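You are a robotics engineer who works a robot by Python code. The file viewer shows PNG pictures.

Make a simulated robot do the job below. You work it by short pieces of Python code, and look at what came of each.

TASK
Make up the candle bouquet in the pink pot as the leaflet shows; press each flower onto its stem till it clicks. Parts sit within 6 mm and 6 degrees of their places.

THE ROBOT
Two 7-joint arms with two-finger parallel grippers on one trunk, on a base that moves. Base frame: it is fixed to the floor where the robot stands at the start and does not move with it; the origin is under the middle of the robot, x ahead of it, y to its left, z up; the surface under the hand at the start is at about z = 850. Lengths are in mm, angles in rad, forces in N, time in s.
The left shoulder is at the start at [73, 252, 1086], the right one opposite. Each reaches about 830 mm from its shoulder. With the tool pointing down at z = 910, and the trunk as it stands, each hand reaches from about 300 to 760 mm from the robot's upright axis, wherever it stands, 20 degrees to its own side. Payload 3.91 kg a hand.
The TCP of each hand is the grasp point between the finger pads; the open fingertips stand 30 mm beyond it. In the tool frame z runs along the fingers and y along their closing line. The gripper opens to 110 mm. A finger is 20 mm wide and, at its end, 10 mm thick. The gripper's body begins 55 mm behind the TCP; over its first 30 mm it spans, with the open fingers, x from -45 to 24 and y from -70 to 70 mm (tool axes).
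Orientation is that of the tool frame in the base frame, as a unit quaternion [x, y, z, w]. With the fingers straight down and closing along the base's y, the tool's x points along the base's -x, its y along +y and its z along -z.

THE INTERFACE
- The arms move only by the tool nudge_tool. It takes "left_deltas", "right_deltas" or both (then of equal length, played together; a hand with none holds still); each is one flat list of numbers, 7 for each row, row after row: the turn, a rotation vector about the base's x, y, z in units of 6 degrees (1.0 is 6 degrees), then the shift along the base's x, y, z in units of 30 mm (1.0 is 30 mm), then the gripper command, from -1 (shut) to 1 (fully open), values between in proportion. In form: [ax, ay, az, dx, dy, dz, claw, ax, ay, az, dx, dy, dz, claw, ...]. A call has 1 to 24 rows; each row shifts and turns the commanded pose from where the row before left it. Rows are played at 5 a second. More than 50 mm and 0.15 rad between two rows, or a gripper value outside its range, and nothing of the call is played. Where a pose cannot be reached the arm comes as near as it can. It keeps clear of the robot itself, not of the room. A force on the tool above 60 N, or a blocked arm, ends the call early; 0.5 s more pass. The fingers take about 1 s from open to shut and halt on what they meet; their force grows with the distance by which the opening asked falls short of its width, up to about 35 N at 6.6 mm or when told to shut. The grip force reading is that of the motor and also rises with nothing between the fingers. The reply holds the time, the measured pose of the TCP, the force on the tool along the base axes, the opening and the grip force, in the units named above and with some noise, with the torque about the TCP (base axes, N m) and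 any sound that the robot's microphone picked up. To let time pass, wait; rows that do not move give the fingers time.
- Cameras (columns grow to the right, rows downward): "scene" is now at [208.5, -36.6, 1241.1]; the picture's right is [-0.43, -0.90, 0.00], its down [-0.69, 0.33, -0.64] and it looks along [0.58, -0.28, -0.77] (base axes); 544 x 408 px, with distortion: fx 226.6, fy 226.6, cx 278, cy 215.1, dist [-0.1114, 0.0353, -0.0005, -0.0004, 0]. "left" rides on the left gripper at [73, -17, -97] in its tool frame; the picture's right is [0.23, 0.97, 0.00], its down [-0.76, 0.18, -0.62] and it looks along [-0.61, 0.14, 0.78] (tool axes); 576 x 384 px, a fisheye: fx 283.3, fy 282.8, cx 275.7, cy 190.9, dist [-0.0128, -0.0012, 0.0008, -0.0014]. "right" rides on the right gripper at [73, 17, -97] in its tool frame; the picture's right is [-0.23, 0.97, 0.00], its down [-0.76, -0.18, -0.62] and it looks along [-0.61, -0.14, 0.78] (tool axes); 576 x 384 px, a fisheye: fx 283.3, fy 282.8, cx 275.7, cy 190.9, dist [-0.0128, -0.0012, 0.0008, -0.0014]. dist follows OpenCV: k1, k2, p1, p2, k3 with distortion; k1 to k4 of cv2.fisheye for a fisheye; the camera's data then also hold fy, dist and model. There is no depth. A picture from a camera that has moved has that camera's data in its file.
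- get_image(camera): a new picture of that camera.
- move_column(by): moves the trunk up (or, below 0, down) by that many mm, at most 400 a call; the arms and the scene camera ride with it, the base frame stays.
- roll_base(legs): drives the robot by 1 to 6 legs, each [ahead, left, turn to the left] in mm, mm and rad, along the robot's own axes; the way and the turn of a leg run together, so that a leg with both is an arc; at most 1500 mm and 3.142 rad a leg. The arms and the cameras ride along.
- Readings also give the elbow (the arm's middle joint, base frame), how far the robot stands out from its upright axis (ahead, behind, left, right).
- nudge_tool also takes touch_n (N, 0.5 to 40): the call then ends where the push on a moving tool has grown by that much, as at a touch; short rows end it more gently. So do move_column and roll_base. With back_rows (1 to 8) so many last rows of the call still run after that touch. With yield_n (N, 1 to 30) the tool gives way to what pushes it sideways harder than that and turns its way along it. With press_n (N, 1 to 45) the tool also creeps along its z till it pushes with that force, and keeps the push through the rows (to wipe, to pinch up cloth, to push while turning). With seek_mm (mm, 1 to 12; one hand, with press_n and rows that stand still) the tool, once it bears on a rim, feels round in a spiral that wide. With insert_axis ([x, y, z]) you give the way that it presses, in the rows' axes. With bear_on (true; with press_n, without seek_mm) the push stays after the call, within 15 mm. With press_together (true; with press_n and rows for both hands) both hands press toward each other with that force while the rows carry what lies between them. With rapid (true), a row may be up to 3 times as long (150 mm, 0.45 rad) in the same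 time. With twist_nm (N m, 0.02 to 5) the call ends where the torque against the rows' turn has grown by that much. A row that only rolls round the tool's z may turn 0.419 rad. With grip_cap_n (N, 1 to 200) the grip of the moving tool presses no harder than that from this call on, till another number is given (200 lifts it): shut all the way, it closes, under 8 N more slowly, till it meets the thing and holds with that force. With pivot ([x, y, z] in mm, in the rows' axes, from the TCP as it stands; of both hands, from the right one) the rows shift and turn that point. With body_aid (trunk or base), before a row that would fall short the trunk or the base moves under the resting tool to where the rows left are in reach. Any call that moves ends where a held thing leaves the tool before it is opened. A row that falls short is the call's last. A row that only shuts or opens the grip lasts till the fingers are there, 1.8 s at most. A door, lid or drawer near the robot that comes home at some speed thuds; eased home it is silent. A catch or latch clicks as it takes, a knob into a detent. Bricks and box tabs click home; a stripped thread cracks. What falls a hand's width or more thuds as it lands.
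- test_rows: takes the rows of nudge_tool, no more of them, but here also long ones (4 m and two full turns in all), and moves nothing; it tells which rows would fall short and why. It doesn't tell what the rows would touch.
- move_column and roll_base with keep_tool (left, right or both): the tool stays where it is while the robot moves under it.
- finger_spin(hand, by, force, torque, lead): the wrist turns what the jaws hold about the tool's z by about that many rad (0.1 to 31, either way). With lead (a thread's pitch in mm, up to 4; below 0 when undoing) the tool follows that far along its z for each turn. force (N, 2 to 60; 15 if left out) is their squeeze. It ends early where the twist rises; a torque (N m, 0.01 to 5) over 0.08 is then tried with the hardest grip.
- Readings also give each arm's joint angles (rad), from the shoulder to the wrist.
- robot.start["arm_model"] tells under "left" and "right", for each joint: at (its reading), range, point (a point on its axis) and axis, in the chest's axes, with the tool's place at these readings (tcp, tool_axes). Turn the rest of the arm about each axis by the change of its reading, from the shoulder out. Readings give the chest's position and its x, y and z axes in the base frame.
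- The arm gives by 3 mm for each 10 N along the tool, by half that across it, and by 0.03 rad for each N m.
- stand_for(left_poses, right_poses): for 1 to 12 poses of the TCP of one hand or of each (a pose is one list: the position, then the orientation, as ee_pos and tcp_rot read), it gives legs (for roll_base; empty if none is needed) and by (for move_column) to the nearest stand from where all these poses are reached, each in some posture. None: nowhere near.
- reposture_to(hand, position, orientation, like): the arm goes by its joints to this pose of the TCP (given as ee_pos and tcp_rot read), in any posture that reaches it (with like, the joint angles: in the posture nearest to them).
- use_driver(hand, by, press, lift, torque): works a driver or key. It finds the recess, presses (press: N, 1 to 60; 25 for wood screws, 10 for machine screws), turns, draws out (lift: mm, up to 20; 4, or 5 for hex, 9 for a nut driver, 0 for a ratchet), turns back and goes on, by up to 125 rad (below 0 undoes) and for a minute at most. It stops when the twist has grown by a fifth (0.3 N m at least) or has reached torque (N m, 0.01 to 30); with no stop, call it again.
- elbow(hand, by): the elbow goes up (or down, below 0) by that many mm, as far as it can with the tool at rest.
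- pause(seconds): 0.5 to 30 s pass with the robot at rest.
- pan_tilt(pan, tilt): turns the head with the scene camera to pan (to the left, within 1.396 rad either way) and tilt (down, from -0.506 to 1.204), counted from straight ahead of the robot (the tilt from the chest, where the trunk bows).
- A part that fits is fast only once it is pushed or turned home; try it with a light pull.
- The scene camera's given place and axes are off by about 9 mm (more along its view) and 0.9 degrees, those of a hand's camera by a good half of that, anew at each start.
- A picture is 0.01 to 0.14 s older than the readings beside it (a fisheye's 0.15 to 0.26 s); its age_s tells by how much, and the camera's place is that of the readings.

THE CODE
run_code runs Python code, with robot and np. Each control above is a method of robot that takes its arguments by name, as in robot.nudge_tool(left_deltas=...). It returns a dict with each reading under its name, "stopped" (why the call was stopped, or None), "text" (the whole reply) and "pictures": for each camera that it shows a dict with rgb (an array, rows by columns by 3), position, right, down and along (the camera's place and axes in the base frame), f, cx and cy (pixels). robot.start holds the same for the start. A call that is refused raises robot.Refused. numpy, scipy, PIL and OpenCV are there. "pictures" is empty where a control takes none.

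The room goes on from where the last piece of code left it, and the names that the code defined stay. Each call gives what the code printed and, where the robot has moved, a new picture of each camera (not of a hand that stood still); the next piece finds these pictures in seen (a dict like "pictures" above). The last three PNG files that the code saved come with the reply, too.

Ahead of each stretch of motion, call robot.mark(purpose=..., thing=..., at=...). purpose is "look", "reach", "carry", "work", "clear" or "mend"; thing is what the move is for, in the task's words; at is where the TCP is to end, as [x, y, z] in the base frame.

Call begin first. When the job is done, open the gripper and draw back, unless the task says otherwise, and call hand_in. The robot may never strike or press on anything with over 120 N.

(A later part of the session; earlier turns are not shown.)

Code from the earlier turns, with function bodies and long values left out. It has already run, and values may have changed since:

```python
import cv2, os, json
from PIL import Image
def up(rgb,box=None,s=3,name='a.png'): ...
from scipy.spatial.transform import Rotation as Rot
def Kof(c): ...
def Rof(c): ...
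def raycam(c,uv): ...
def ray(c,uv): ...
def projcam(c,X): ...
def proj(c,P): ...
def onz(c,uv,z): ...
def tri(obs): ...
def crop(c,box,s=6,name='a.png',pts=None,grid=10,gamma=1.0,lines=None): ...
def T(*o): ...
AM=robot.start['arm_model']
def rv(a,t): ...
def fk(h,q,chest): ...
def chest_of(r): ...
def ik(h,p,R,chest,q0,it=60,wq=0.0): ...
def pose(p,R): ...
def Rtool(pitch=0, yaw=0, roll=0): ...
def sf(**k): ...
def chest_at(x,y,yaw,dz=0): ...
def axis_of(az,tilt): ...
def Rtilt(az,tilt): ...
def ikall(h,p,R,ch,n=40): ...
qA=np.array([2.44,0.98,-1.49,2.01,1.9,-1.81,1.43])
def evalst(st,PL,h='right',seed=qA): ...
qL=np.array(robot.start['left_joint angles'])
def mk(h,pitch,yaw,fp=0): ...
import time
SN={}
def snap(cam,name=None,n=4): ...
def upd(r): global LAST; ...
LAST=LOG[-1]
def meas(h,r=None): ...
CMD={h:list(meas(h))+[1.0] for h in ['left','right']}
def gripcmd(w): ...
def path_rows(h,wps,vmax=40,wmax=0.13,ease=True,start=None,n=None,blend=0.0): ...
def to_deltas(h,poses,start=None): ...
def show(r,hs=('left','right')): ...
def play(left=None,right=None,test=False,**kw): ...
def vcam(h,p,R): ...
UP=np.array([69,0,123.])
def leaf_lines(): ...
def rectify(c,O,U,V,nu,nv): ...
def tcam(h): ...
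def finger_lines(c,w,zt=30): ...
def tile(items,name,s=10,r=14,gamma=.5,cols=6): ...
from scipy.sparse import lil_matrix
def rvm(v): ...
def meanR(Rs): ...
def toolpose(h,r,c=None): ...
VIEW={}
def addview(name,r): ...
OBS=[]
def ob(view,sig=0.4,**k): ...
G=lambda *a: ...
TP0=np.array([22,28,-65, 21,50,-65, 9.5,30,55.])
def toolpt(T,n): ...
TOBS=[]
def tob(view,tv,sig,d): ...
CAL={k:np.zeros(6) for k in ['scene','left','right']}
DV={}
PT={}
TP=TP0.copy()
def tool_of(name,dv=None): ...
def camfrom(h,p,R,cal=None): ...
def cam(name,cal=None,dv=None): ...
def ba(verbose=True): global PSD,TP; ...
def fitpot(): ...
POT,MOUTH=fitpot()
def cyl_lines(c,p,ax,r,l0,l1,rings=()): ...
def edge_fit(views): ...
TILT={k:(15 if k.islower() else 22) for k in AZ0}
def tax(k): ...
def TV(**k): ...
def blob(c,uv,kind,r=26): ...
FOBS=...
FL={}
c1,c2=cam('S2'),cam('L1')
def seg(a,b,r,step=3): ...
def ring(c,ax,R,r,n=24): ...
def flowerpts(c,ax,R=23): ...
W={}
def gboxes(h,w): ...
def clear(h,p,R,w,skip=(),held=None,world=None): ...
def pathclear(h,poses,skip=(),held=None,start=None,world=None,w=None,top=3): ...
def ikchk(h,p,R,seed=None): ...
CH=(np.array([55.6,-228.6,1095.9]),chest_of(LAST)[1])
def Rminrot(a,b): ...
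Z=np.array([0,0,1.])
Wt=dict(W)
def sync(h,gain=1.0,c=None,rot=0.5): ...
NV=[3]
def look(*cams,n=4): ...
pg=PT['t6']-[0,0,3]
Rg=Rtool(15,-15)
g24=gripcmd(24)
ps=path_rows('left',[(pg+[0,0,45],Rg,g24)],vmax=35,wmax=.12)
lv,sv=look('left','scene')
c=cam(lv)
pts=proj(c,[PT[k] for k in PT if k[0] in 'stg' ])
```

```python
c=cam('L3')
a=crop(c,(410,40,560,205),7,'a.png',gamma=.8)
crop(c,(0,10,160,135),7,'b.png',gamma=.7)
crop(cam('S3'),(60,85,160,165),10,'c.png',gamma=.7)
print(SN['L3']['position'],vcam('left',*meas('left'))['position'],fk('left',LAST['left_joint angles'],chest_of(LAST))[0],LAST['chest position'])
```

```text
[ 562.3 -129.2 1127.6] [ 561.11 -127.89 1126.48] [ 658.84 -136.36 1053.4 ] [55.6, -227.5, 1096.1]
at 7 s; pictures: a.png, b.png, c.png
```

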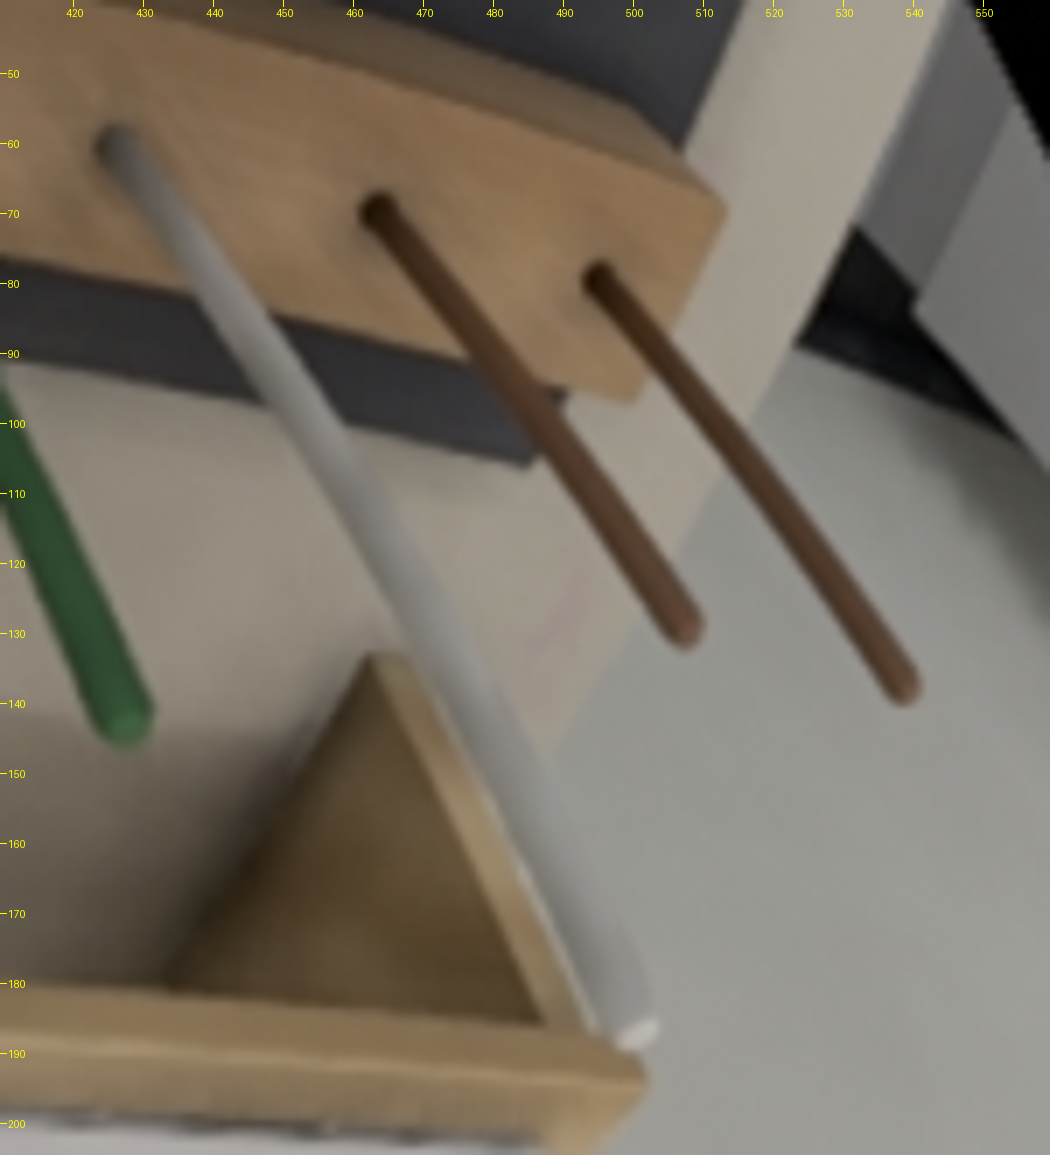

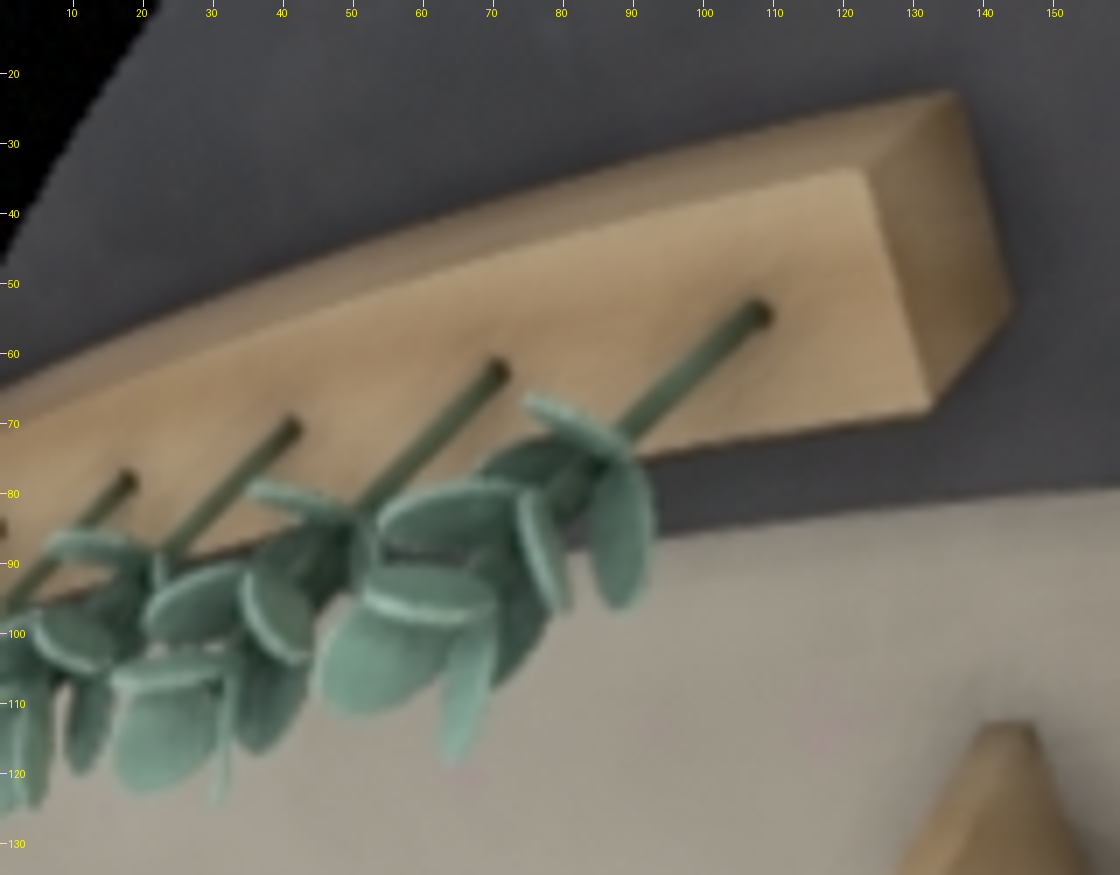

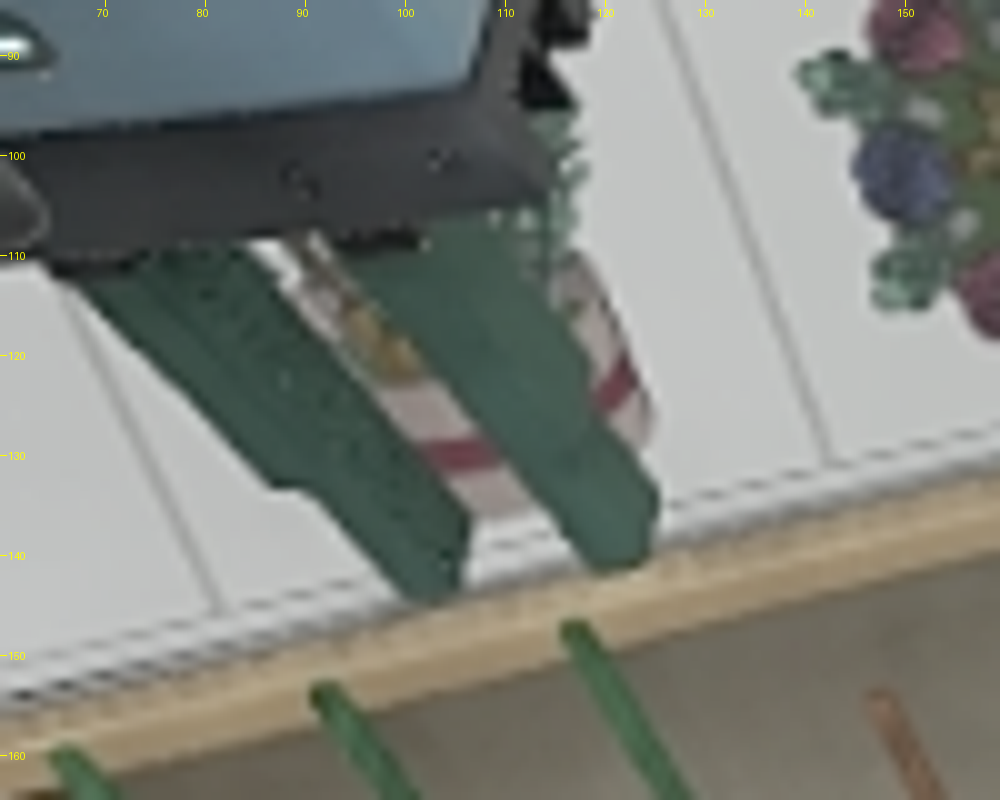

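```python
ob('L3',.6,s7=(232.3,41.3),s6=(283,41.7),s5=(334.2,45.3),s4=(382.5,51.7),s3=(426,60.3),s2=(463.5,69.7),s1=(495,79.3),t7=(206.5,96),t6=(273.4,128),t5=(355.2,134),t4=(427.5,142.7),t3=(500.5,187),t2=(507.2,129.8),t1=(538.5,138),g1=(108,54.4),g2=(70.8,62.6),g3=(41.3,70.7),g4=(17.8,78.3))
ob('L3',.7,kBR=(121.7,190.3),k1b=(380.3,205.7),kBL=(484.5,207.7))
ob('S3',.5,t4=(66,160.1),t5=(92.1,153.8),t6=(117,147.5),t7=(147.6,154.2),k2b=(142.4,130.8),k1b=(81.6,145.3))
tob('L3','L3',.7,{'f-+24.0':(253.3,139),'f++24.0':(303,149.5),'f+-24.0':(292.7,179)})
tob('S3','L3',.6,{'i-':(89.3,102.5),'o-':(103.7,100.5),'f++24.0':(105.5,144),'f+-24.0':(106.7,136.5),'f-+24.0':(118,141.8)})
ba()
for n in DV: print(n,DV[n])
for n in PT:
    if n[0] in 'sto': print(n,PT[n],PSD[n])
p,R=tool_of('L3'); print(p,(PT['t6']-p)@R,(PT['s6']-p)@R)
```

```text
scene [-10.59  -4.33   5.01  -0.72  -0.11  -0.04] +- [0.68 0.92 0.96 0.14 0.09 0.09]
left [-0.08 -3.25  1.33  0.35  0.43 -0.35] +- [0.17 0.47 0.57 0.14 0.08 0.06]
right [-0.66  0.61 -0.71 -0.37  0.58  0.3 ] +- [0.16 0.46 0.58 0.13 0.08 0.06]
tool [ 23.16  25.18 -64.53  23.19  45.81 -64.53   9.44  29.4   55.75]
rms 0.5063265081503834 n 522
outliers [(('L3', 'kBL'), np.float64(2.1))]
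S0 [ 0.31  0.23 -0.03 -0.01  0.01 -0.07]
L0 [-0.34  0.    0.01  0.11 -0.03 -0.08]
R0 [ 0.37  1.13 -0.14  0.09 -0.02  0.04]
S1 [-0.02 -0.64 -0.33  0.02 -0.04  0.05]
L1 [-0.2  -1.13  0.54 -0.02  0.01 -0.04]
R1 [ 0.   -0.2   0.09 -0.03  0.03 -0.01]
S2 [-0.08  0.38  0.1  -0.    0.04  0.01]
L2 [-1.09 -0.21 -1.68  0.03  0.15 -0.  ]
L3 [ 1.13  0.32  1.18 -0.11 -0.14  0.08]
S3 [-0.08  0.12  0.26 -0.    0.    0.01]
o [ 449.58 -245.19  948.37] [0.74 0.48 0.94]
s1 [665.71  79.02 895.65] [1.39 1.06 1.45]
s2 [664.04  35.66 895.15] [1.34 0.93 1.44]
s3 [662.33  -8.03 894.82] [1.3  0.81 1.44]
s4 [660.44 -51.87 894.56] [1.26 0.71 1.44]
s5 [658.77 -95.32 894.36] [1.22 0.62 1.4 ]
s6 [ 657.07 -139.    894.25] [1.15 0.58 1.3 ]
s7 [ 655.56 -182.58  894.22] [1.2  0.61 1.4 ]
t1 [666.61  79.38 981.86] [1.24 1.   1.16]
t2 [665.65  36.45 981.13] [1.17 0.87 1.1 ]
t3 [ 663.99   -7.64 1039.31] [1.02 0.68 0.89]
t4 [ 661.55  -51.6  1011.75] [1.06 0.64 0.98]
t5 [ 659.69  -95.68 1011.36] [1.04 0.54 0.99]
t7 [ 656.15 -182.98  981.74] [0.99 0.53 1.  ]
t6 [ 657.37 -139.3  1011.7 ] [1.   0.49 0.97]
[ 659.69 -136.4  1053.77] [12.42 -3.39 40.22] [ 43.44  -3.13 153.51]
at 7 s; pictures: none, as the robot has not moved
```

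```python
CMD['left'][0],CMD['left'][1]=tool_of('L3')
def stem_grasp(si,R):
    top=PT['t%d'%si]; ax=top-PT['s%d'%si]; ax/=np.linalg.norm(ax)
    return top-ax*16.5-R@np.array([0,0,13.])
Rg=Rtool(15,-15); pg=stem_grasp(6,Rg)
ps=path_rows('left',[(pg+[0,0,30],Rg,g24),(pg,Rg,g24)],vmax=18)
print(len(ps),pathclear('left',ps,skip=[]))
ps+=[(pg,Rg,-1.0)]
r=play(left=ps)
lv,sv=look('left','scene')
crop(cam(lv),(170,0,380,280),4,'a.png',pts=proj(cam(lv),[PT['s6'],PT['s5'],PT['t5'],PT['t7']]),gamma=.7)
```

```text
4 [(8.1, 'rack6', 'tip-', 1), (8.6, 'rack6', 'fin+', 3), (8.6, 'rack6', 'tip+', 3)]
t 8.4 stopped: None
left pos [ 653.2 -140.  1005.3] cmd-err [-0.88 -1.61 -2.46] rot err [-0.12 -0.17 -0.08] F [0.2, 0.6, 0.8] M [0.0, -0.02, 0.0] w 4.5 gf 35.5 q [2.231, 0.302, -1.443, 1.199, 1.463, -1.555, 0.635]
  >> left joints allow a turn about the tool's z of: [3.491, -2.269]
views ['L4', 'S4']
at 8 s; pictures: scene, left, a.png
```

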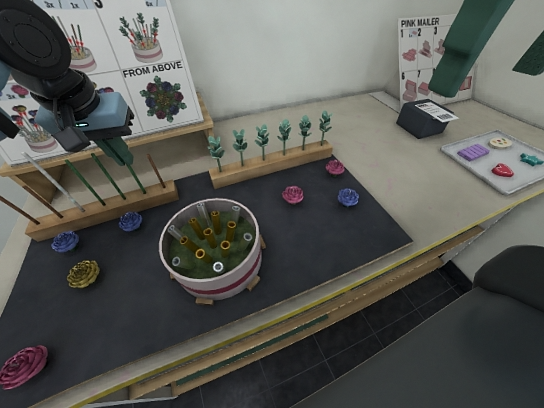

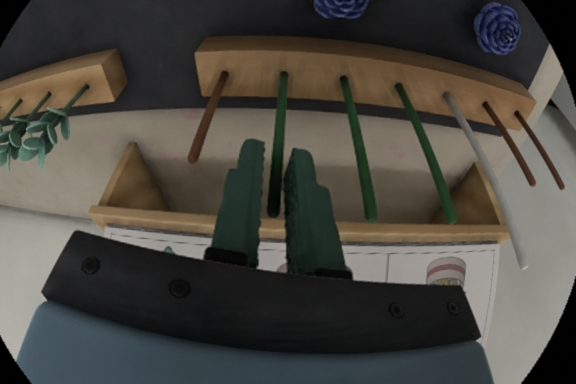

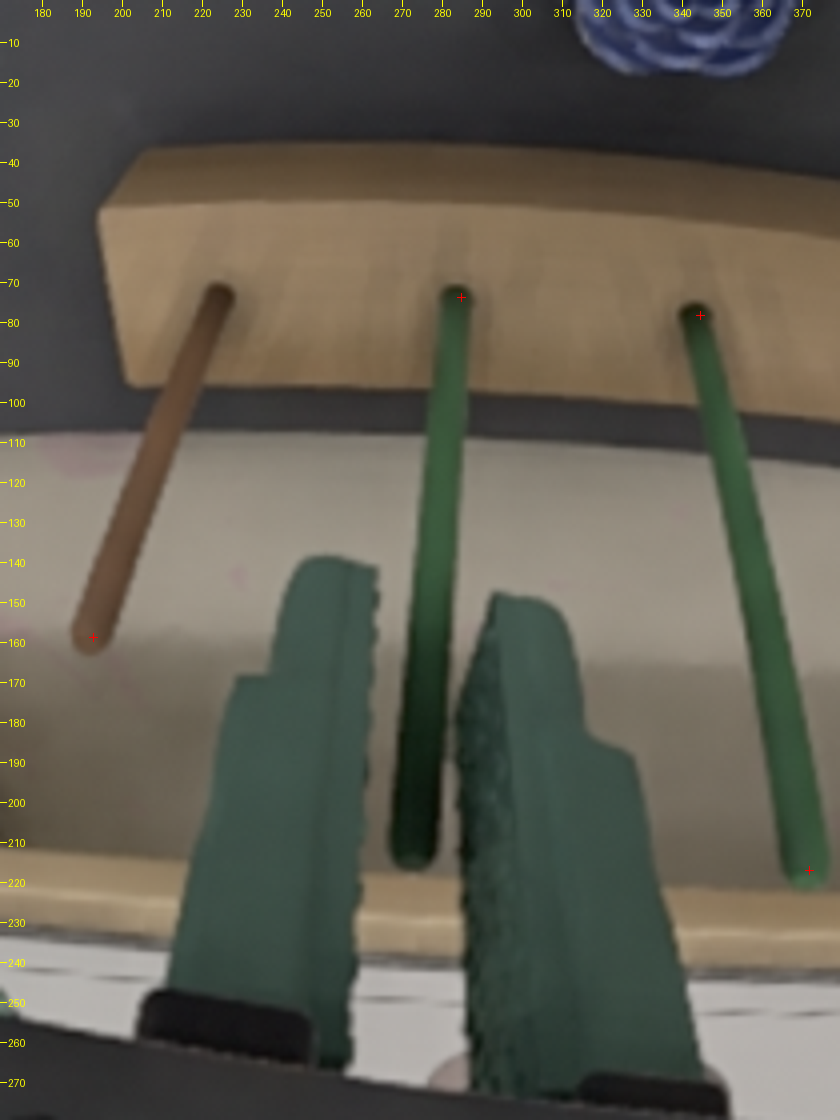

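```python
for i in range(3):
    c=robot.get_image(camera='left')['pictures']['left']; print(c['age_s'],c['position'],np.abs(c['rgb']-SN['L4']['rgb']).mean()); time.sleep(.5)
print(SN['L4']['age_s'],SN['L3']['age_s'],SN['S4']['age_s'])
crop(c,(170,0,380,280),3,'a.png',gamma=.7)
```

```text
0.255 [ 556.2 -131.4 1080.6] 4.542292
0.255 [ 556.2 -131.4 1080.6] 1.9090207
0.255 [ 556.2 -131.4 1080.6] 6.417108
0.255 0.238 0.025
at 8 s; pictures: a.png
```

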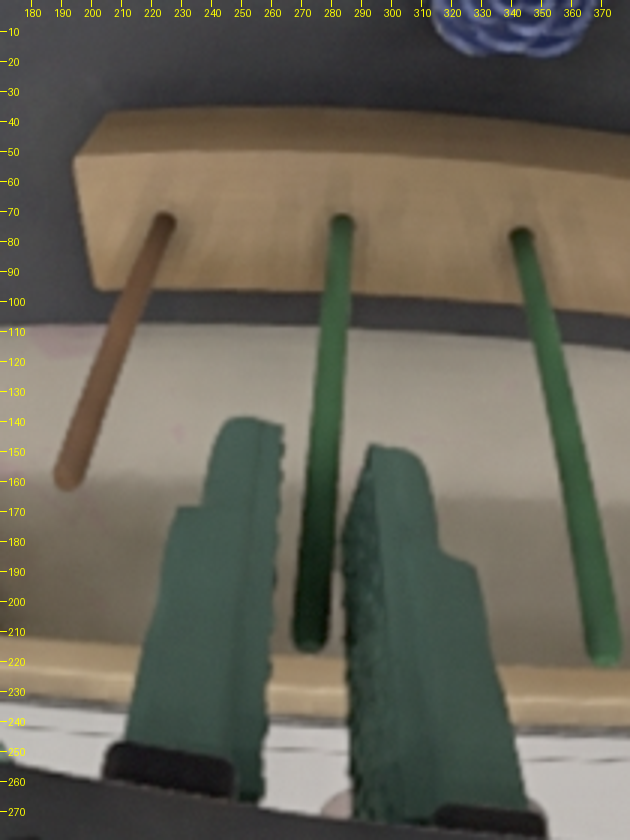

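```python
import inspect
VSIG={'L2':3.5,'L3':3.5}
def ba(verbose=True,free=()):
    global TP,PSD
    vs=list(VIEW); cnt={}
    for o in OBS: cnt[o[1]]=cnt.get(o[1],0)+1
    used={o[0] for o in OBS}|{t[0] for t in TOBS}|{t[1] for t in TOBS}; vs=[v for v in vs if v in used]
    ps=[n for n in cnt if cnt[n]>=2]
    for n in ps:
        if n not in PT: PT[n]=tri([(cam(o[0]),o[2]) for o in OBS if o[1]==n])[0]
    cams=list(CAL); iv={n:27+6*i for i,n in enumerate(vs)}; ip={n:27+6*len(vs)+3*i for i,n in enumerate(ps)}
    x0=np.r_[np.concatenate([CAL[c] for c in cams]),TP,np.concatenate([DV.get(n,np.zeros(6)) for n in vs]),np.concatenate([PT[n] for n in ps])]
    byv={n:[o for o in OBS if o[0]==n and o[1] in ip] for n in vs}
    sig=np.r_[[6,6,8,.7,.7,.7],[4,4,4,.4,.4,.4]*2,[5,10,10,5,10,10,.5,.5,.5],np.concatenate([np.array([.7,.7,.7,.09,.09,.09])*VSIG.get(n,1) for n in vs])]
    mu=np.r_[np.zeros(18),TP0,np.zeros(6*len(vs))]
    def f(x,sp=None):
        out=[]
        cal={c:x[6*i:6*i+6] for i,c in enumerate(cams)}; T=x[18:27]
        cs={n:cam(n,cal[VIEW[n]['cam']],x[iv[n]:iv[n]+6]) for n in vs}
        ci=lambda n:list(range(6*cams.index(VIEW[n]['cam']),6*cams.index(VIEW[n]['cam'])+6))+list(range(iv[n],iv[n]+6))
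        for n in vs:
            if not byv[n]: continue
            X=np.array([x[ip[o[1]]:ip[o[1]]+3] for o in byv[n]])
            out.append(((proj(cs[n],X)-np.array([o[2] for o in byv[n]]))/np.array([o[3] for o in byv[n]])[:,None]).ravel())
            if sp is not None:
                for o in byv[n]: sp+=[(ci(n)+list(range(ip[o[1]],ip[o[1]]+3)),o[:2],o[3])]*2
        for v,tv,n,uv,s in TOBS:
            p,R=tool_of(tv,x[iv[tv]:iv[tv]+6]); out.append((proj(cs[v],p+R@toolpt(T,n))[0]-uv)/s)
            if sp is not None: sp+=[(ci(v)+list(range(iv[tv],iv[tv]+6))+list(range(18,27)),(v,n),s)]*2
        out.append((x[:len(sig)]-mu)/sig)
        if sp is not None: sp+=[([i],None,0) for i in range(len(sig))]
        return np.concatenate(out)
    sp=[]; r0=f(x0,sp); J=lil_matrix((len(r0),len(x0)),dtype=int)
    for i,s in enumerate(sp): J[i,s[0]]=1
    from scipy.optimize._numdiff import approx_derivative, group_columns
    grp=group_columns(J); x=x0.copy()
    for it in range(6):
        r=f(x); Jm=approx_derivative(f,x,method='2-point',abs_step=1e-4,sparsity=(J,grp)).toarray()
        w=np.array([1/np.sqrt(max(1,abs(ri)/2)) if s[1] else 1 for ri,s in zip(r,sp)])
        H=(Jm*w[:,None]).T@(Jm*w[:,None]); dx=-np.linalg.solve(H,Jm.T@(r*w*w)); x+=dx
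        if np.abs(dx).max()<.01: break
    sd=np.sqrt(np.diag(np.linalg.inv(H))); r=f(x)
    for i,c in enumerate(cams): CAL[c]=x[6*i:6*i+6].copy()
    TP=x[18:27].copy()
    for n in vs: DV[n]=x[iv[n]:iv[n]+6].copy()
    for n in ps: PT[n]=x[ip[n]:ip[n]+3].copy()
    PSD={n:sd[ip[n]:ip[n]+3] for n in ps}
    if verbose:
        for i,c in enumerate(cams): print(c,CAL[c],'+-',sd[6*i:6*i+6])
        print('tool',TP); m=np.array([s[1] is not None for s in sp]); print('rms',np.sqrt(np.mean(r[m]**2)),'n',m.sum())
        print('outliers',[(s[1],round(float(ri*s[2]),1)) for ri,s in zip(r,sp) if s[1] and abs(ri)>2.5])
TOBS[:]=[t for t in TOBS if t[0]!='S3']
ob('L4',.7,s7=(224,73.7),s6=(283.5,74),s5=(343.2,78.3),t7=(192.2,158.7),t6=(272.7,212),t5=(370.7,217.5))
ob('L4',1.0,s4=(399,87),s3=(447.5,96),s2=(487,104.5),s1=(518,114),t4=(451.5,220.5),t3=(524.5,265.5),t2=(532.5,182),t1=(561.5,186.5),g1=(85.5,88))
ba(); POT,MOUTH=fitpot()
for n in DV: print(n,DV[n])
p,R=tool_of('L4'); print(p,CMD['left'][0],(PT['t6']-p)@R,(PT['s6']-p)@R)
CMD['left'][0],CMD['left'][1]=p,R
def held_stem(si,p,R,zb=868):
    top=(PT['t%d'%si]-p)@R; b=(PT['s%d'%si]-p)@R; top[1]=0; b[1]=0
    a=(top-b)/np.linalg.norm(top-b); return dict(top=top,ax=a,tip=top-a*(PT['t%d'%si][2]-zb))
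H=held_stem(6,p,R); print(H)
def place_pose(H,k,yaw,d,pitch=15):
    R=Rminrot(Z,tax(k))@Rtool(pitch,yaw); R=Rminrot(R@H['ax'],tax(k))@R
    return MOUTH[k]+tax(k)*d-R@H['tip'],R
def still(ps,n=2): return ps+[ps[-1]]*n
W.pop('rack6',None)
p1,R1_=place_pose(H,'e',-30,38); p2,_=place_pose(H,'e',-30,13)
mid=p+[-35,-12,100]
ps=path_rows('left',[(p+[0,0,50],R,-1),(mid,R,-1),(p1,R1_,-1),(p2,R1_,-1)],vmax=32,wmax=.1,blend=.6)
print(len(ps),pathclear('left',ps,skip=['racks'],held=seg(H['top'],H['tip'],3),w=6,top=5))
print(np.array([pp+RR@H['tip'] for pp,RR,g in ps]))
play(left=ps,test=True)
```

```text
scene [-10.94  -4.1    6.76  -0.68  -0.09  -0.07] +- [0.69 0.94 1.05 0.14 0.09 0.09]
left [ 0.04 -3.81  2.55  0.27  0.37 -0.33] +- [0.17 0.48 0.69 0.14 0.08 0.06]
right [-0.68  0.01  0.51 -0.46  0.58  0.31] +- [0.17 0.47 0.69 0.13 0.08 0.06]
tool [ 23.17  25.   -63.51  23.17  45.53 -63.49   9.4   29.81  55.43]
rms 0.48721603486905657 n 542
outliers []
[ 450.39 -245.55  947.48   -2.31   38.62   -1.25   63.87   -2.6 ] 0.7145939862363093
S0 [ 0.32  0.2   0.   -0.02  0.01 -0.1 ]
L0 [-0.3  -0.28 -0.19  0.06 -0.04 -0.03]
R0 [ 0.41  1.14 -0.17  0.07 -0.02  0.04]
S1 [ 0.13 -0.67 -0.23  0.02 -0.04  0.07]
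L1 [-0.13 -1.25  0.42 -0.06 -0.02 -0.02]
R1 [ 0.05 -0.1   0.16 -0.05  0.02  0.  ]
S2 [-0.24  0.42  0.25 -0.01  0.03  0.01]
L2 [-2.21 -0.9  -2.18  0.03  0.32  0.17]
L3 [ 0.53  0.39  1.48 -0.24 -0.35  0.13]
S3 [-0.08  0.16 -0.02  0.02  0.01  0.02]
L4 [-0.03  0.43 -0.16  0.03  0.03 -0.02]
[ 653.16 -138.99 1005.93] [ 654.08 -138.39 1007.76] [-5.96  0.82 -3.01] [ 24.83   0.76 109.77]
{'top': array([-5.96,  0.  , -3.01]), 'ax': array([-0.26,  0.  , -0.96]), 'tip': array([ 31.54,   0.  , 134.35])}
14 [(8.8, 'tubee', 'held', 13), (19.9, 'rack5', 'fin+', 0), (25.5, 'rack7', 'tip-', 0), (27.5, 'tubeC', 'held', 9), (27.7, 'tubeE', 'held', 13)]
[[ 657.62 -140.2   882.83]
 [ 655.86 -140.81  911.87]
 [ 644.04 -144.86  937.4 ]
 [ 627.04 -151.69  959.59]
 [ 607.37 -164.28  968.94]
 [ 586.19 -181.15  970.37]
 [ 565.14 -198.01  971.91]
 [ 544.22 -214.88  973.59]
 [ 523.42 -231.77  975.38]
 [ 502.75 -248.68  977.3 ]
 [ 482.21 -265.62  979.34]
 [ 461.79 -282.6   981.5 ]
 [ 449.02 -290.56  972.47]
 [ 448.7  -287.44  958.81]]
every row is in reach
at 8 s; pictures: scene
```

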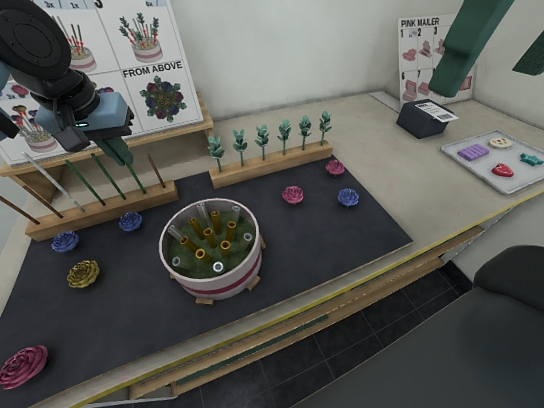

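```python
robot.mark(purpose="carry",thing="green stem into its tube",at=[float(x) for x in place_pose(H,'e',-30,-38)[0]])
r=play(left=still(ps))
lv,sv=look('left','scene')
def overlay(vn,h,hv,H,k,s=10,r=38,name=None,gamma=.7,rad=2.6):
    c=cam(vn); p,R=tool_of(hv); tip=p+R@H['tip']; ax=R@H['ax']
    u=proj(c,(tip+MOUTH[k])/2)[0]; u=np.round(u).astype(int)
    L=cyl_lines(c,tip,ax,rad,0,40,[(0,rad)])+cyl_lines(c,MOUTH[k],tax(k),7.1,-30,0,[(0,7.1)])
    return crop(c,(u[0]-r,u[1]-r,u[0]+r,u[1]+r),s,name,lines=L,pts=proj(c,list(MOUTH.values())),gamma=gamma,grid=5)
def hcat(ims,name):
    ims=[np.array(i) for i in ims]; h=max(i.shape[0] for i in ims)
    Image.fromarray(np.hstack([np.pad(i,((0,h-i.shape[0]),(0,0),(0,0))) for i in ims])).save(name)
hcat([overlay(lv,'left',lv,H,'e'),overlay(sv,'left',lv,H,'e',s=15,r=25)],'a.png')
crop(cam(lv),(200,0,420,160),6,'b.png',pts=proj(cam(lv),list(MOUTH.values())),gamma=.7)
```

```text
t 11.8 stopped: None
left pos [ 442.1 -321.4 1091.2] cmd-err [-0.89 -1.39 -1.59] rot err [0.12 0.25 0.02] F [1.3, 0.4, -0.4] M [0.03, -0.03, 0.03] w 4.5 gf 35.1 q [2.569, -0.094, -1.499, 1.421, 1.78, -1.772, 0.967]
  >> left joints allow a turn about the tool's z of: [3.84, -2.094]
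views ['L5', 'S5']
at 12 s; pictures: scene, left, a.png, b.png
```

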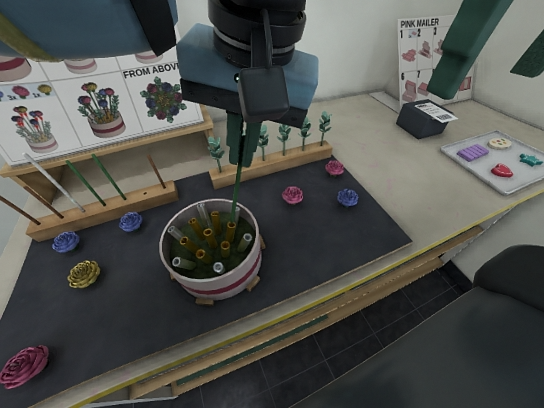

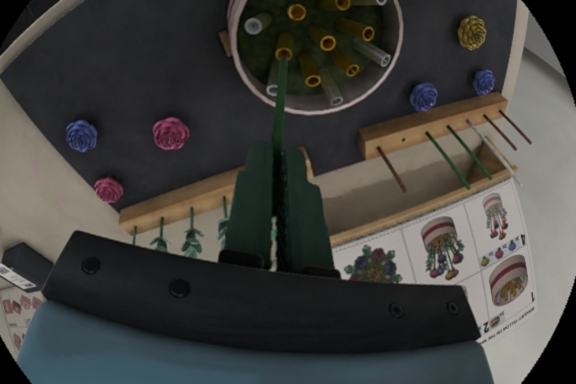

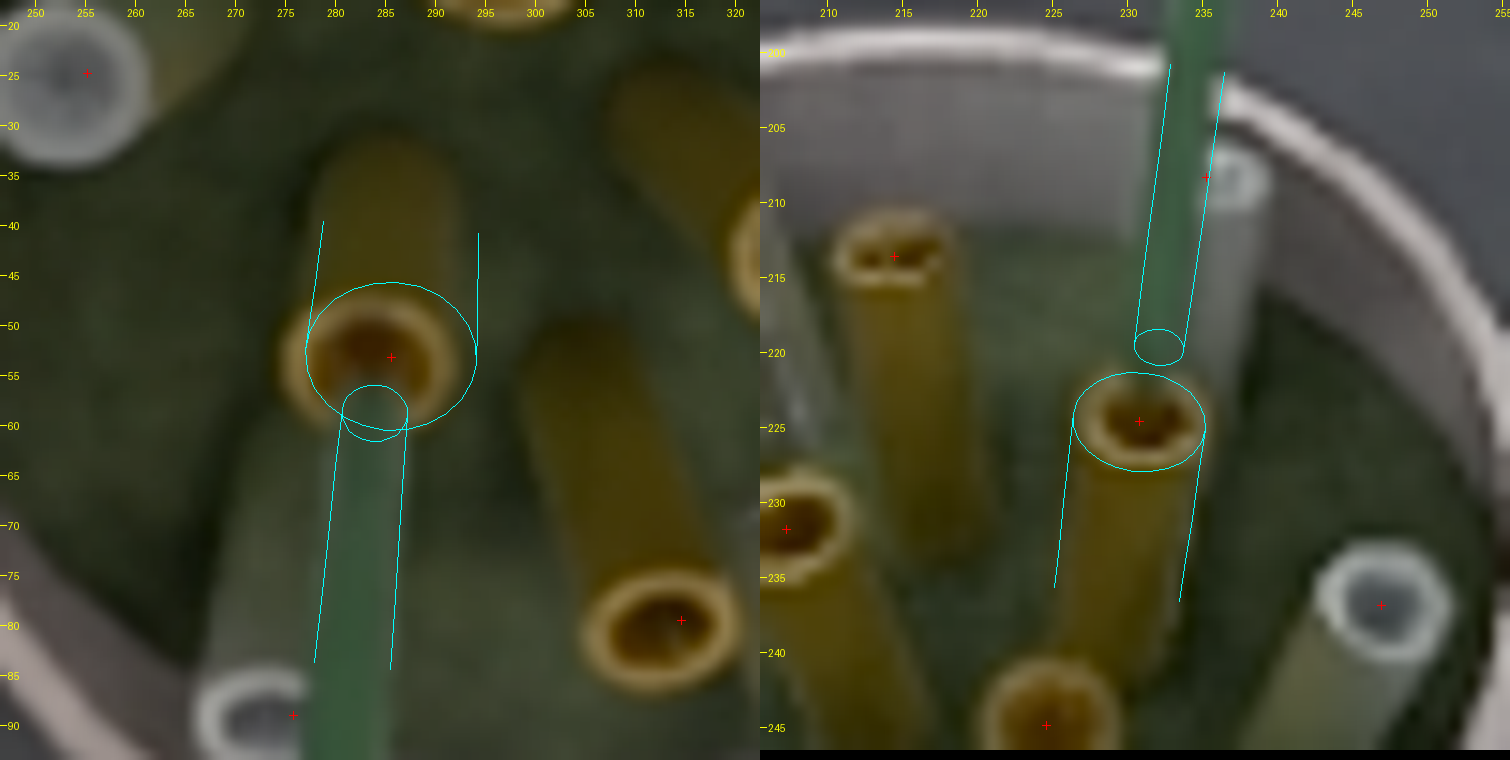

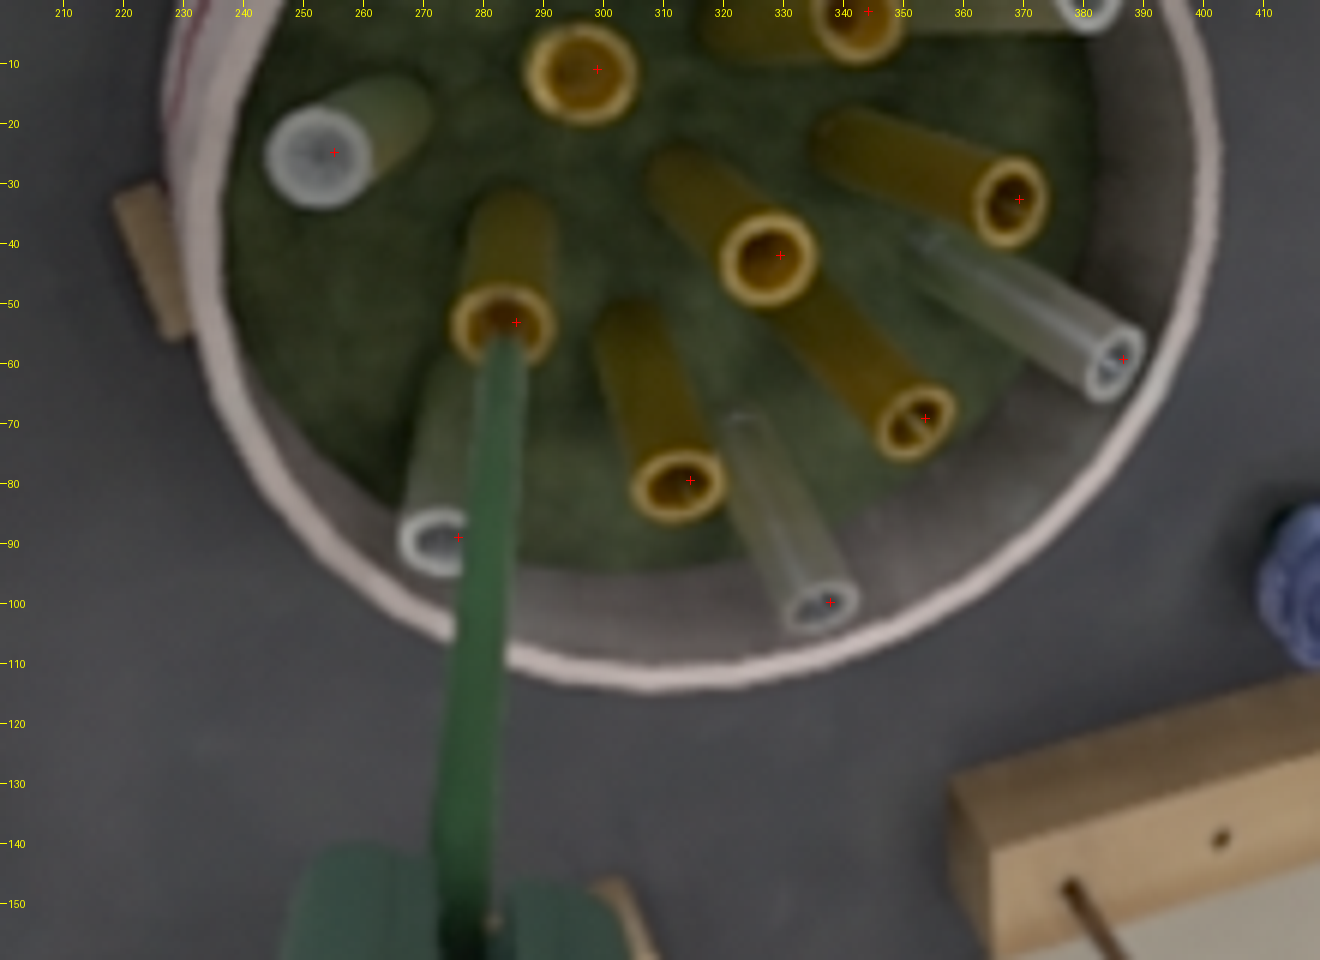

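```python
from scipy.ndimage import map_coordinates
from scipy.optimize import minimize
def samp(img,uv): return map_coordinates(img,np.asarray(uv).T[::-1],order=1,mode='nearest')
def circ(p,ax,r,n=32):
    v=np.cross(ax,[1,.13,0.01]); v/=np.linalg.norm(v); w=np.cross(ax,v); t=np.linspace(0,2*np.pi,n,endpoint=False)[:,None]
    return p+r*(np.cos(t)*v+np.sin(t)*w)
def findmouths(vn,ks=None,occl=(),rng_=4,add=True,sig=.4):
    c=cam(vn); a=np.asarray(c['rgb'],np.float32); g=np.sqrt(np.maximum(a.mean(2),0)); H_,W_=g.shape
    rings={}
    for k in (ks or MOUTH):
        r=[proj(c,circ(MOUTH[k],tax(k),rr)) for rr in (5.9,3.2,8.6)]
        if r[2].min()<1 or r[2][:,0].max()>W_-2 or r[2][:,1].max()>H_-2: continue
        d=c['position']-MOUTH[k]
        if d@tax(k)/np.linalg.norm(d)<.45: continue
        rings[k]=r
    def sc(k,s):
        r=rings[k]; m=samp(g,r[0]+s); return np.mean(np.minimum(m-samp(g,r[1]+s),3.5)+np.minimum(m-samp(g,r[2]+s),3.5))
    gs=[np.array([x,y]) for x in np.arange(-rng_,rng_+.1,.5) for y in np.arange(-rng_,rng_+.1,.5)]
    s0=max(gs,key=lambda s:sum(sc(k,s) for k in rings)); out={}
    for k in rings:
        res=minimize(lambda s:-sc(k,s),s0,method='Nelder-Mead',options=dict(initial_simplex=[s0,s0+[.5,0],s0+[0,.5]],xatol=.02,fatol=1e-4))
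        if k not in occl and np.linalg.norm(res.x-s0)<1.3 and -res.fun>1.8: out[k]=proj(c,MOUTH[k])[0]+res.x
    print(vn,'shift',s0,{k:tuple(np.round(v-proj(c,MOUTH[k])[0],1).tolist()) for k,v in out.items()})
    if add: ob(vn,sig,**out)
    return out
snap('right','R5',6); addview('R5',LAST)
findmouths('L5',occl='eD'); findmouths('S5',occl='D'); findmouths('R5',occl='dC')
ob('L5',.5,e=(283.3,53.9),s6=(403,139.3),s7=(378,147.5))
ba(); POT,MOUTH=fitpot(); print(DV['L5'],DV['S5'],DV['R5'])
def raw(vn,P,s,r,gamma=.6):
    c=cam(vn); u=np.round(proj(c,P)[0]).astype(int); return crop(c,(u[0]-r,u[1]-r,u[0]+r,u[1]+r),s,None,gamma=gamma,grid=5)
P_=MOUTH['e']+tax('e')*10
hcat([overlay('L5','left','L5',H,'e',s=14,r=18),overlay('S5','left','L5',H,'e',s=14,r=18),overlay('R5','left','L5',H,'e',s=14,r=18)],'a.png')
hcat([raw(v,P_,14,18) for v in ['L5','S5','R5']],'b.png')
p,R=tool_of('L5'); d=p+R@H['tip']-MOUTH['e']; print('tip-mouth',d,'along',d@tax('e'),'lateral',d-(d@tax('e'))*tax('e'))
```

```text
L5 shift [-2.  1.] {'o': (-2.0, 0.7), 'c': (-1.5, 0.9), 'b': (-1.5, 0.4), 'd': (-1.9, 0.9), 'C': (-1.7, 0.8), 'B': (-1.5, 0.7), 'E': (-2.4, 1.0)}
S5 shift [0. 0.] {'o': (0.2, -0.2), 'c': (-0.0, -0.3), 'b': (0.2, -0.2), 'a': (0.3, -0.1), 'f': (0.2, -0.0), 'e': (0.3, -0.1), 'd': (0.0, -0.5), 'B': (0.0, -0.1), 'A': (0.2, -0.1), 'F': (0.3, 0.0), 'E': (0.3, -0.1)}
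R5 shift [-0.5  0.5] {'o': (-0.6, 0.2), 'a': (-0.5, 0.3), 'f': (-0.6, 0.3), 'A': (-0.5, 0.4), 'F': (-0.7, 0.0), 'E': (-0.8, 0.2), 'D': (-0.6, 0.5)}
scene [-10.7   -4.28   6.52  -0.72  -0.07  -0.08] +- [0.65 0.9  1.02 0.13 0.09 0.09]
left [ 0.02 -3.73  2.42  0.33  0.38 -0.33] +- [0.16 0.47 0.68 0.13 0.07 0.06]
right [-0.68  0.06  0.39 -0.42  0.58  0.3 ] +- [0.16 0.46 0.68 0.12 0.07 0.06]
tool [ 23.17  25.03 -63.58  23.17  45.58 -63.56   9.41  29.91  55.5 ]
rms 0.47216186319928394 n 598
outliers []
[ 450.25 -245.96  947.27   -2.28   38.67   -1.16   63.93   -2.5 ] 0.6829292432830698
[-0.04  1.16 -0.1   0.04  0.01  0.02] [ 0.04  0.17 -0.11  0.02  0.01 -0.01] [-0.19  0.26  0.07  0.03  0.01  0.03]
tip-mouth [-1.05 -2.15 12.16] along 12.318090650525486 lateral [-0.92  0.98  0.25]
at 12 s; pictures: a.png, b.png
```

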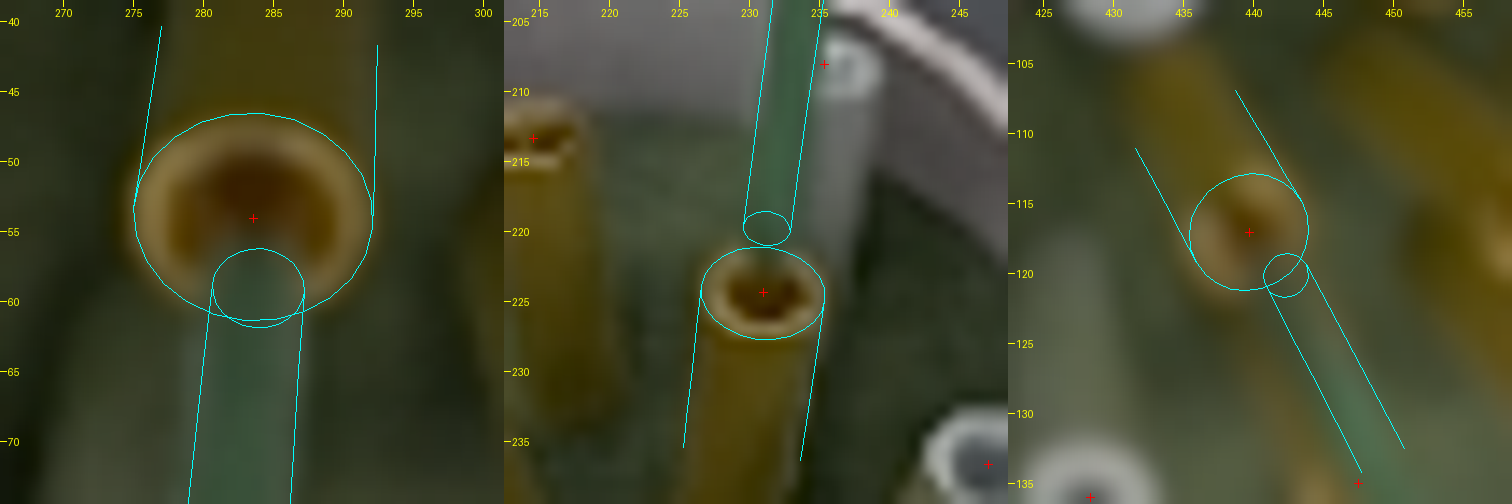

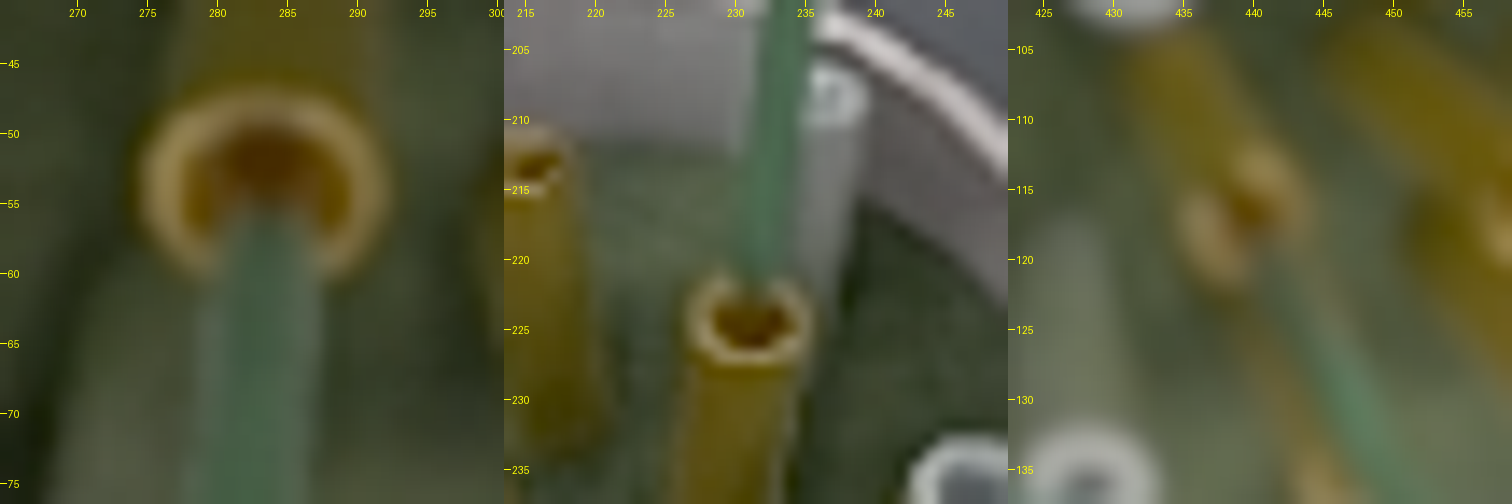

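```python
ax=tax('e'); p0,R0_,_=CMD['left']; corr=np.array([.9,-.6,-.15])
pA=tool_of('L5')[0]
ps=[(p0+corr-ax*s,R0_,-1) for s in [3,10,20,30,38,44,50,56]]
robot.mark(purpose="work",thing="push the green stem down into its tube",at=[float(x) for x in p0-ax*47])
r=play(left=ps,touch_n=6)
print('travel',(pA-toolpose('left',r)[0])@ax, toolpose('left',r)[0]-pA-ax*((toolpose('left',r)[0]-pA)@ax))
```

```text
t 14.6 stopped: stopped in row 8 (left hand): the force on the tool changed by as much as was asked; the commanded pose now lies on the row's line, as far along as the tool got
left pos [ 443.3 -310.2 1050.4] cmd-err [-1.16 -3.79 11.93] rot err [0.12 0.25 0.02] F [0.2, -0.9, 1.0] M [-0.01, 0.01, 0.04] w 4.5 gf 34.9 q [2.505, -0.054, -1.552, 1.527, 1.733, -1.709, 1.019]
  >> left joints allow a turn about the tool's z of: [4.014, -2.094]
  >> stopped in row 8 (left hand): the force on the tool changed by as much as was asked; the commanded pose now lies on the row's line, as far along as the tool got
travel 43.76146063805005 [ 0.73 -1.64 -0.42]
at 15 s; pictures: scene, left
```

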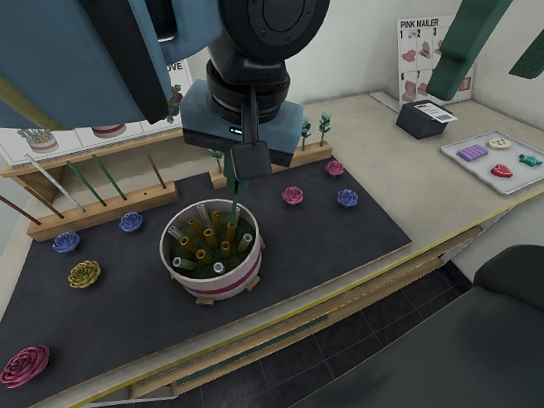

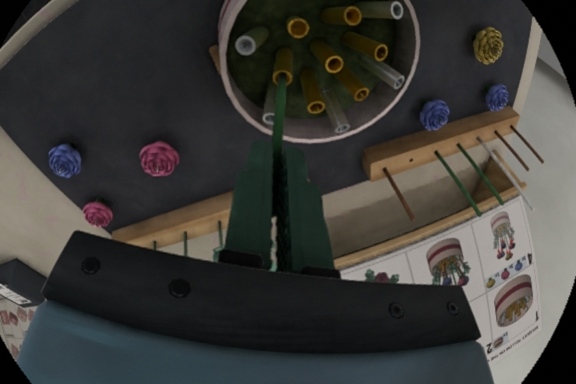

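```python
CMD['left'][0]=toolpose('left',LAST)[0]; p0=CMD['left'][0].copy()
ps=[(p0-ax*s,R0_,-1) for s in [3,6,9,12]]
r=play(left=ps,touch_n=15)
print('travel',(pA-toolpose('left',r)[0])@ax, toolpose('left',r)[0]-pA-ax*((toolpose('left',r)[0]-pA)@ax))
lv,sv=look('left','scene')
findmouths(lv,occl='eD',add=False)
```

```text
t 15.9 stopped: stopped in row 4 (left hand): the force on the tool changed by as much as was asked; the commanded pose now lies on the row's line, as far along as the tool got
left pos [ 444.3 -309.5 1049.6] cmd-err [ 0.55 -2.24 11.78] rot err [-0.26  0.23  0.12] F [-0.9, -2.3, 0.7] M [-0.09, 0.14, 0.05] w 4.5 gf 35.2 q [2.501, -0.047, -1.546, 1.532, 1.73, -1.707, 1.019]
  >> left joints allow a turn about the tool's z of: [4.014, -2.094]
  >> stopped in row 4 (left hand): the force on the tool changed by as much as was asked; the commanded pose now lies on the row's line, as far along as the tool got
travel 44.035811038728525 [ 1.42 -0.99 -0.25]
views ['L6', 'S6']
L6 shift [-1.5  0.5] {'o': (-1.0, -0.1), 'c': (-1.1, 0.3), 'b': (-1.3, 0.2), 'a': (-1.8, -0.0), 'f': (-1.9, 0.4), 'd': (-1.4, 0.5), 'E': (-1.9, 0.5)}
at 16 s; pictures: scene
```

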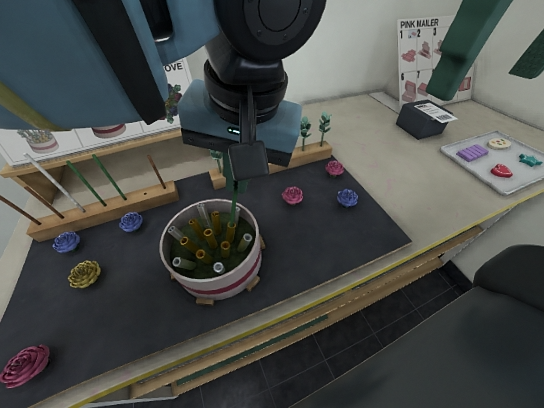

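```python
ZB=865.0; STEMTOP={}
def after_force(h):
    p,R=toolpose(h,LAST); CMD[h][0]=p
def release_stem(k,H,back=45):
    after_force('left'); p,R,_=CMD['left']; pm,Rm=toolpose('left',LAST)
    STEMTOP[k]=pm+Rm@H['top']; W['stem'+k]=seg(MOUTH[k],STEMTOP[k],3)
    d=STEMTOP[k]-MOUTH[k]; print('stem top',STEMTOP[k],'out',d@tax(k),'lateral',d-(d@tax(k))*tax(k))
    ax=R@H['ax']; ps=[(p,R,g24)]+path_rows('left',[(p+ax*back,R,g24)],vmax=25,start=(p,R,g24))
    robot.mark(purpose="clear",thing="stem in its tube",at=[float(x) for x in p+ax*back])
    return play(left=ps)
def reach_stem(si,yaw,name,via=(),go=True):
    Rg=Rtool(15,yaw); pg=stem_grasp(si,Rg)
    ps=path_rows('left',list(via)+[(pg+[-15,0,62],Rg,g24),(pg+[0,0,42],Rg,g24),(pg,Rg,g24)],vmax=34,wmax=.11,blend=.5)
    pc=pathclear('left',ps,top=4); print(len(ps),pc)
    t=play(left=ps,test=True)
    if not go or pc[0][0]<5 or 'every row' not in t['text']: print('NOT PLAYED'); return None
    robot.mark(purpose="reach",thing=name,at=[float(x) for x in pg])
    r=play(left=ps+[(pg,Rg,g24),(pg,Rg,-1.0)])
    lv,=look('left'); p,R=tool_of(lv); c=cam(lv)
    H=held_stem(si,p,R,ZB); print(H)
    crop(c,(170,20,390,260),4,'a.png',pts=proj(c,[PT[k] for k in PT if k[0] in 'st']),gamma=.7,lines=cyl_lines(c,p+R@H['top'],R@H['ax'],2.7,-(PT['t%d'%si][2]-895),0))
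    return H,lv
release_stem('e',H)
H,gv=reach_stem(7,-15,"brown stem")
```

```text
stem top [ 448.59 -313.09 1053.07] out 110.68475225503886 lateral [ 1.   -0.43 -0.1 ]
t 17.4 stopped: None
left pos [ 442.5 -321.3 1093.3] cmd-err [-1.36 -0.31  0.44] rot err [0.31 0.08 0.03] F [0.0, -0.2, -0.5] M [0.01, 0.01, -0.03] w 23.6 gf 0.1 q [2.56, -0.098, -1.489, 1.414, 1.768, -1.785, 0.963]
  >> left joints allow a turn about the tool's z of: [3.84, -2.094]
11 [(0.5, 'steme', 'tip-', 0), (7.8, 'rack7', 'tip+', 9), (8.4, 'rack7', 'fin+', 10), (9.6, 'rack7', 'fin-', 10)]
every row is in reach
NOT PLAYED
Traceback (most recent call last):
  File "code39", line 25, in <module>
    H,gv=reach_stem(7,-15,"brown stem")
    ^^^^
TypeError: cannot unpack non-iterable NoneType object
at 17 s; pictures: scene, left
```

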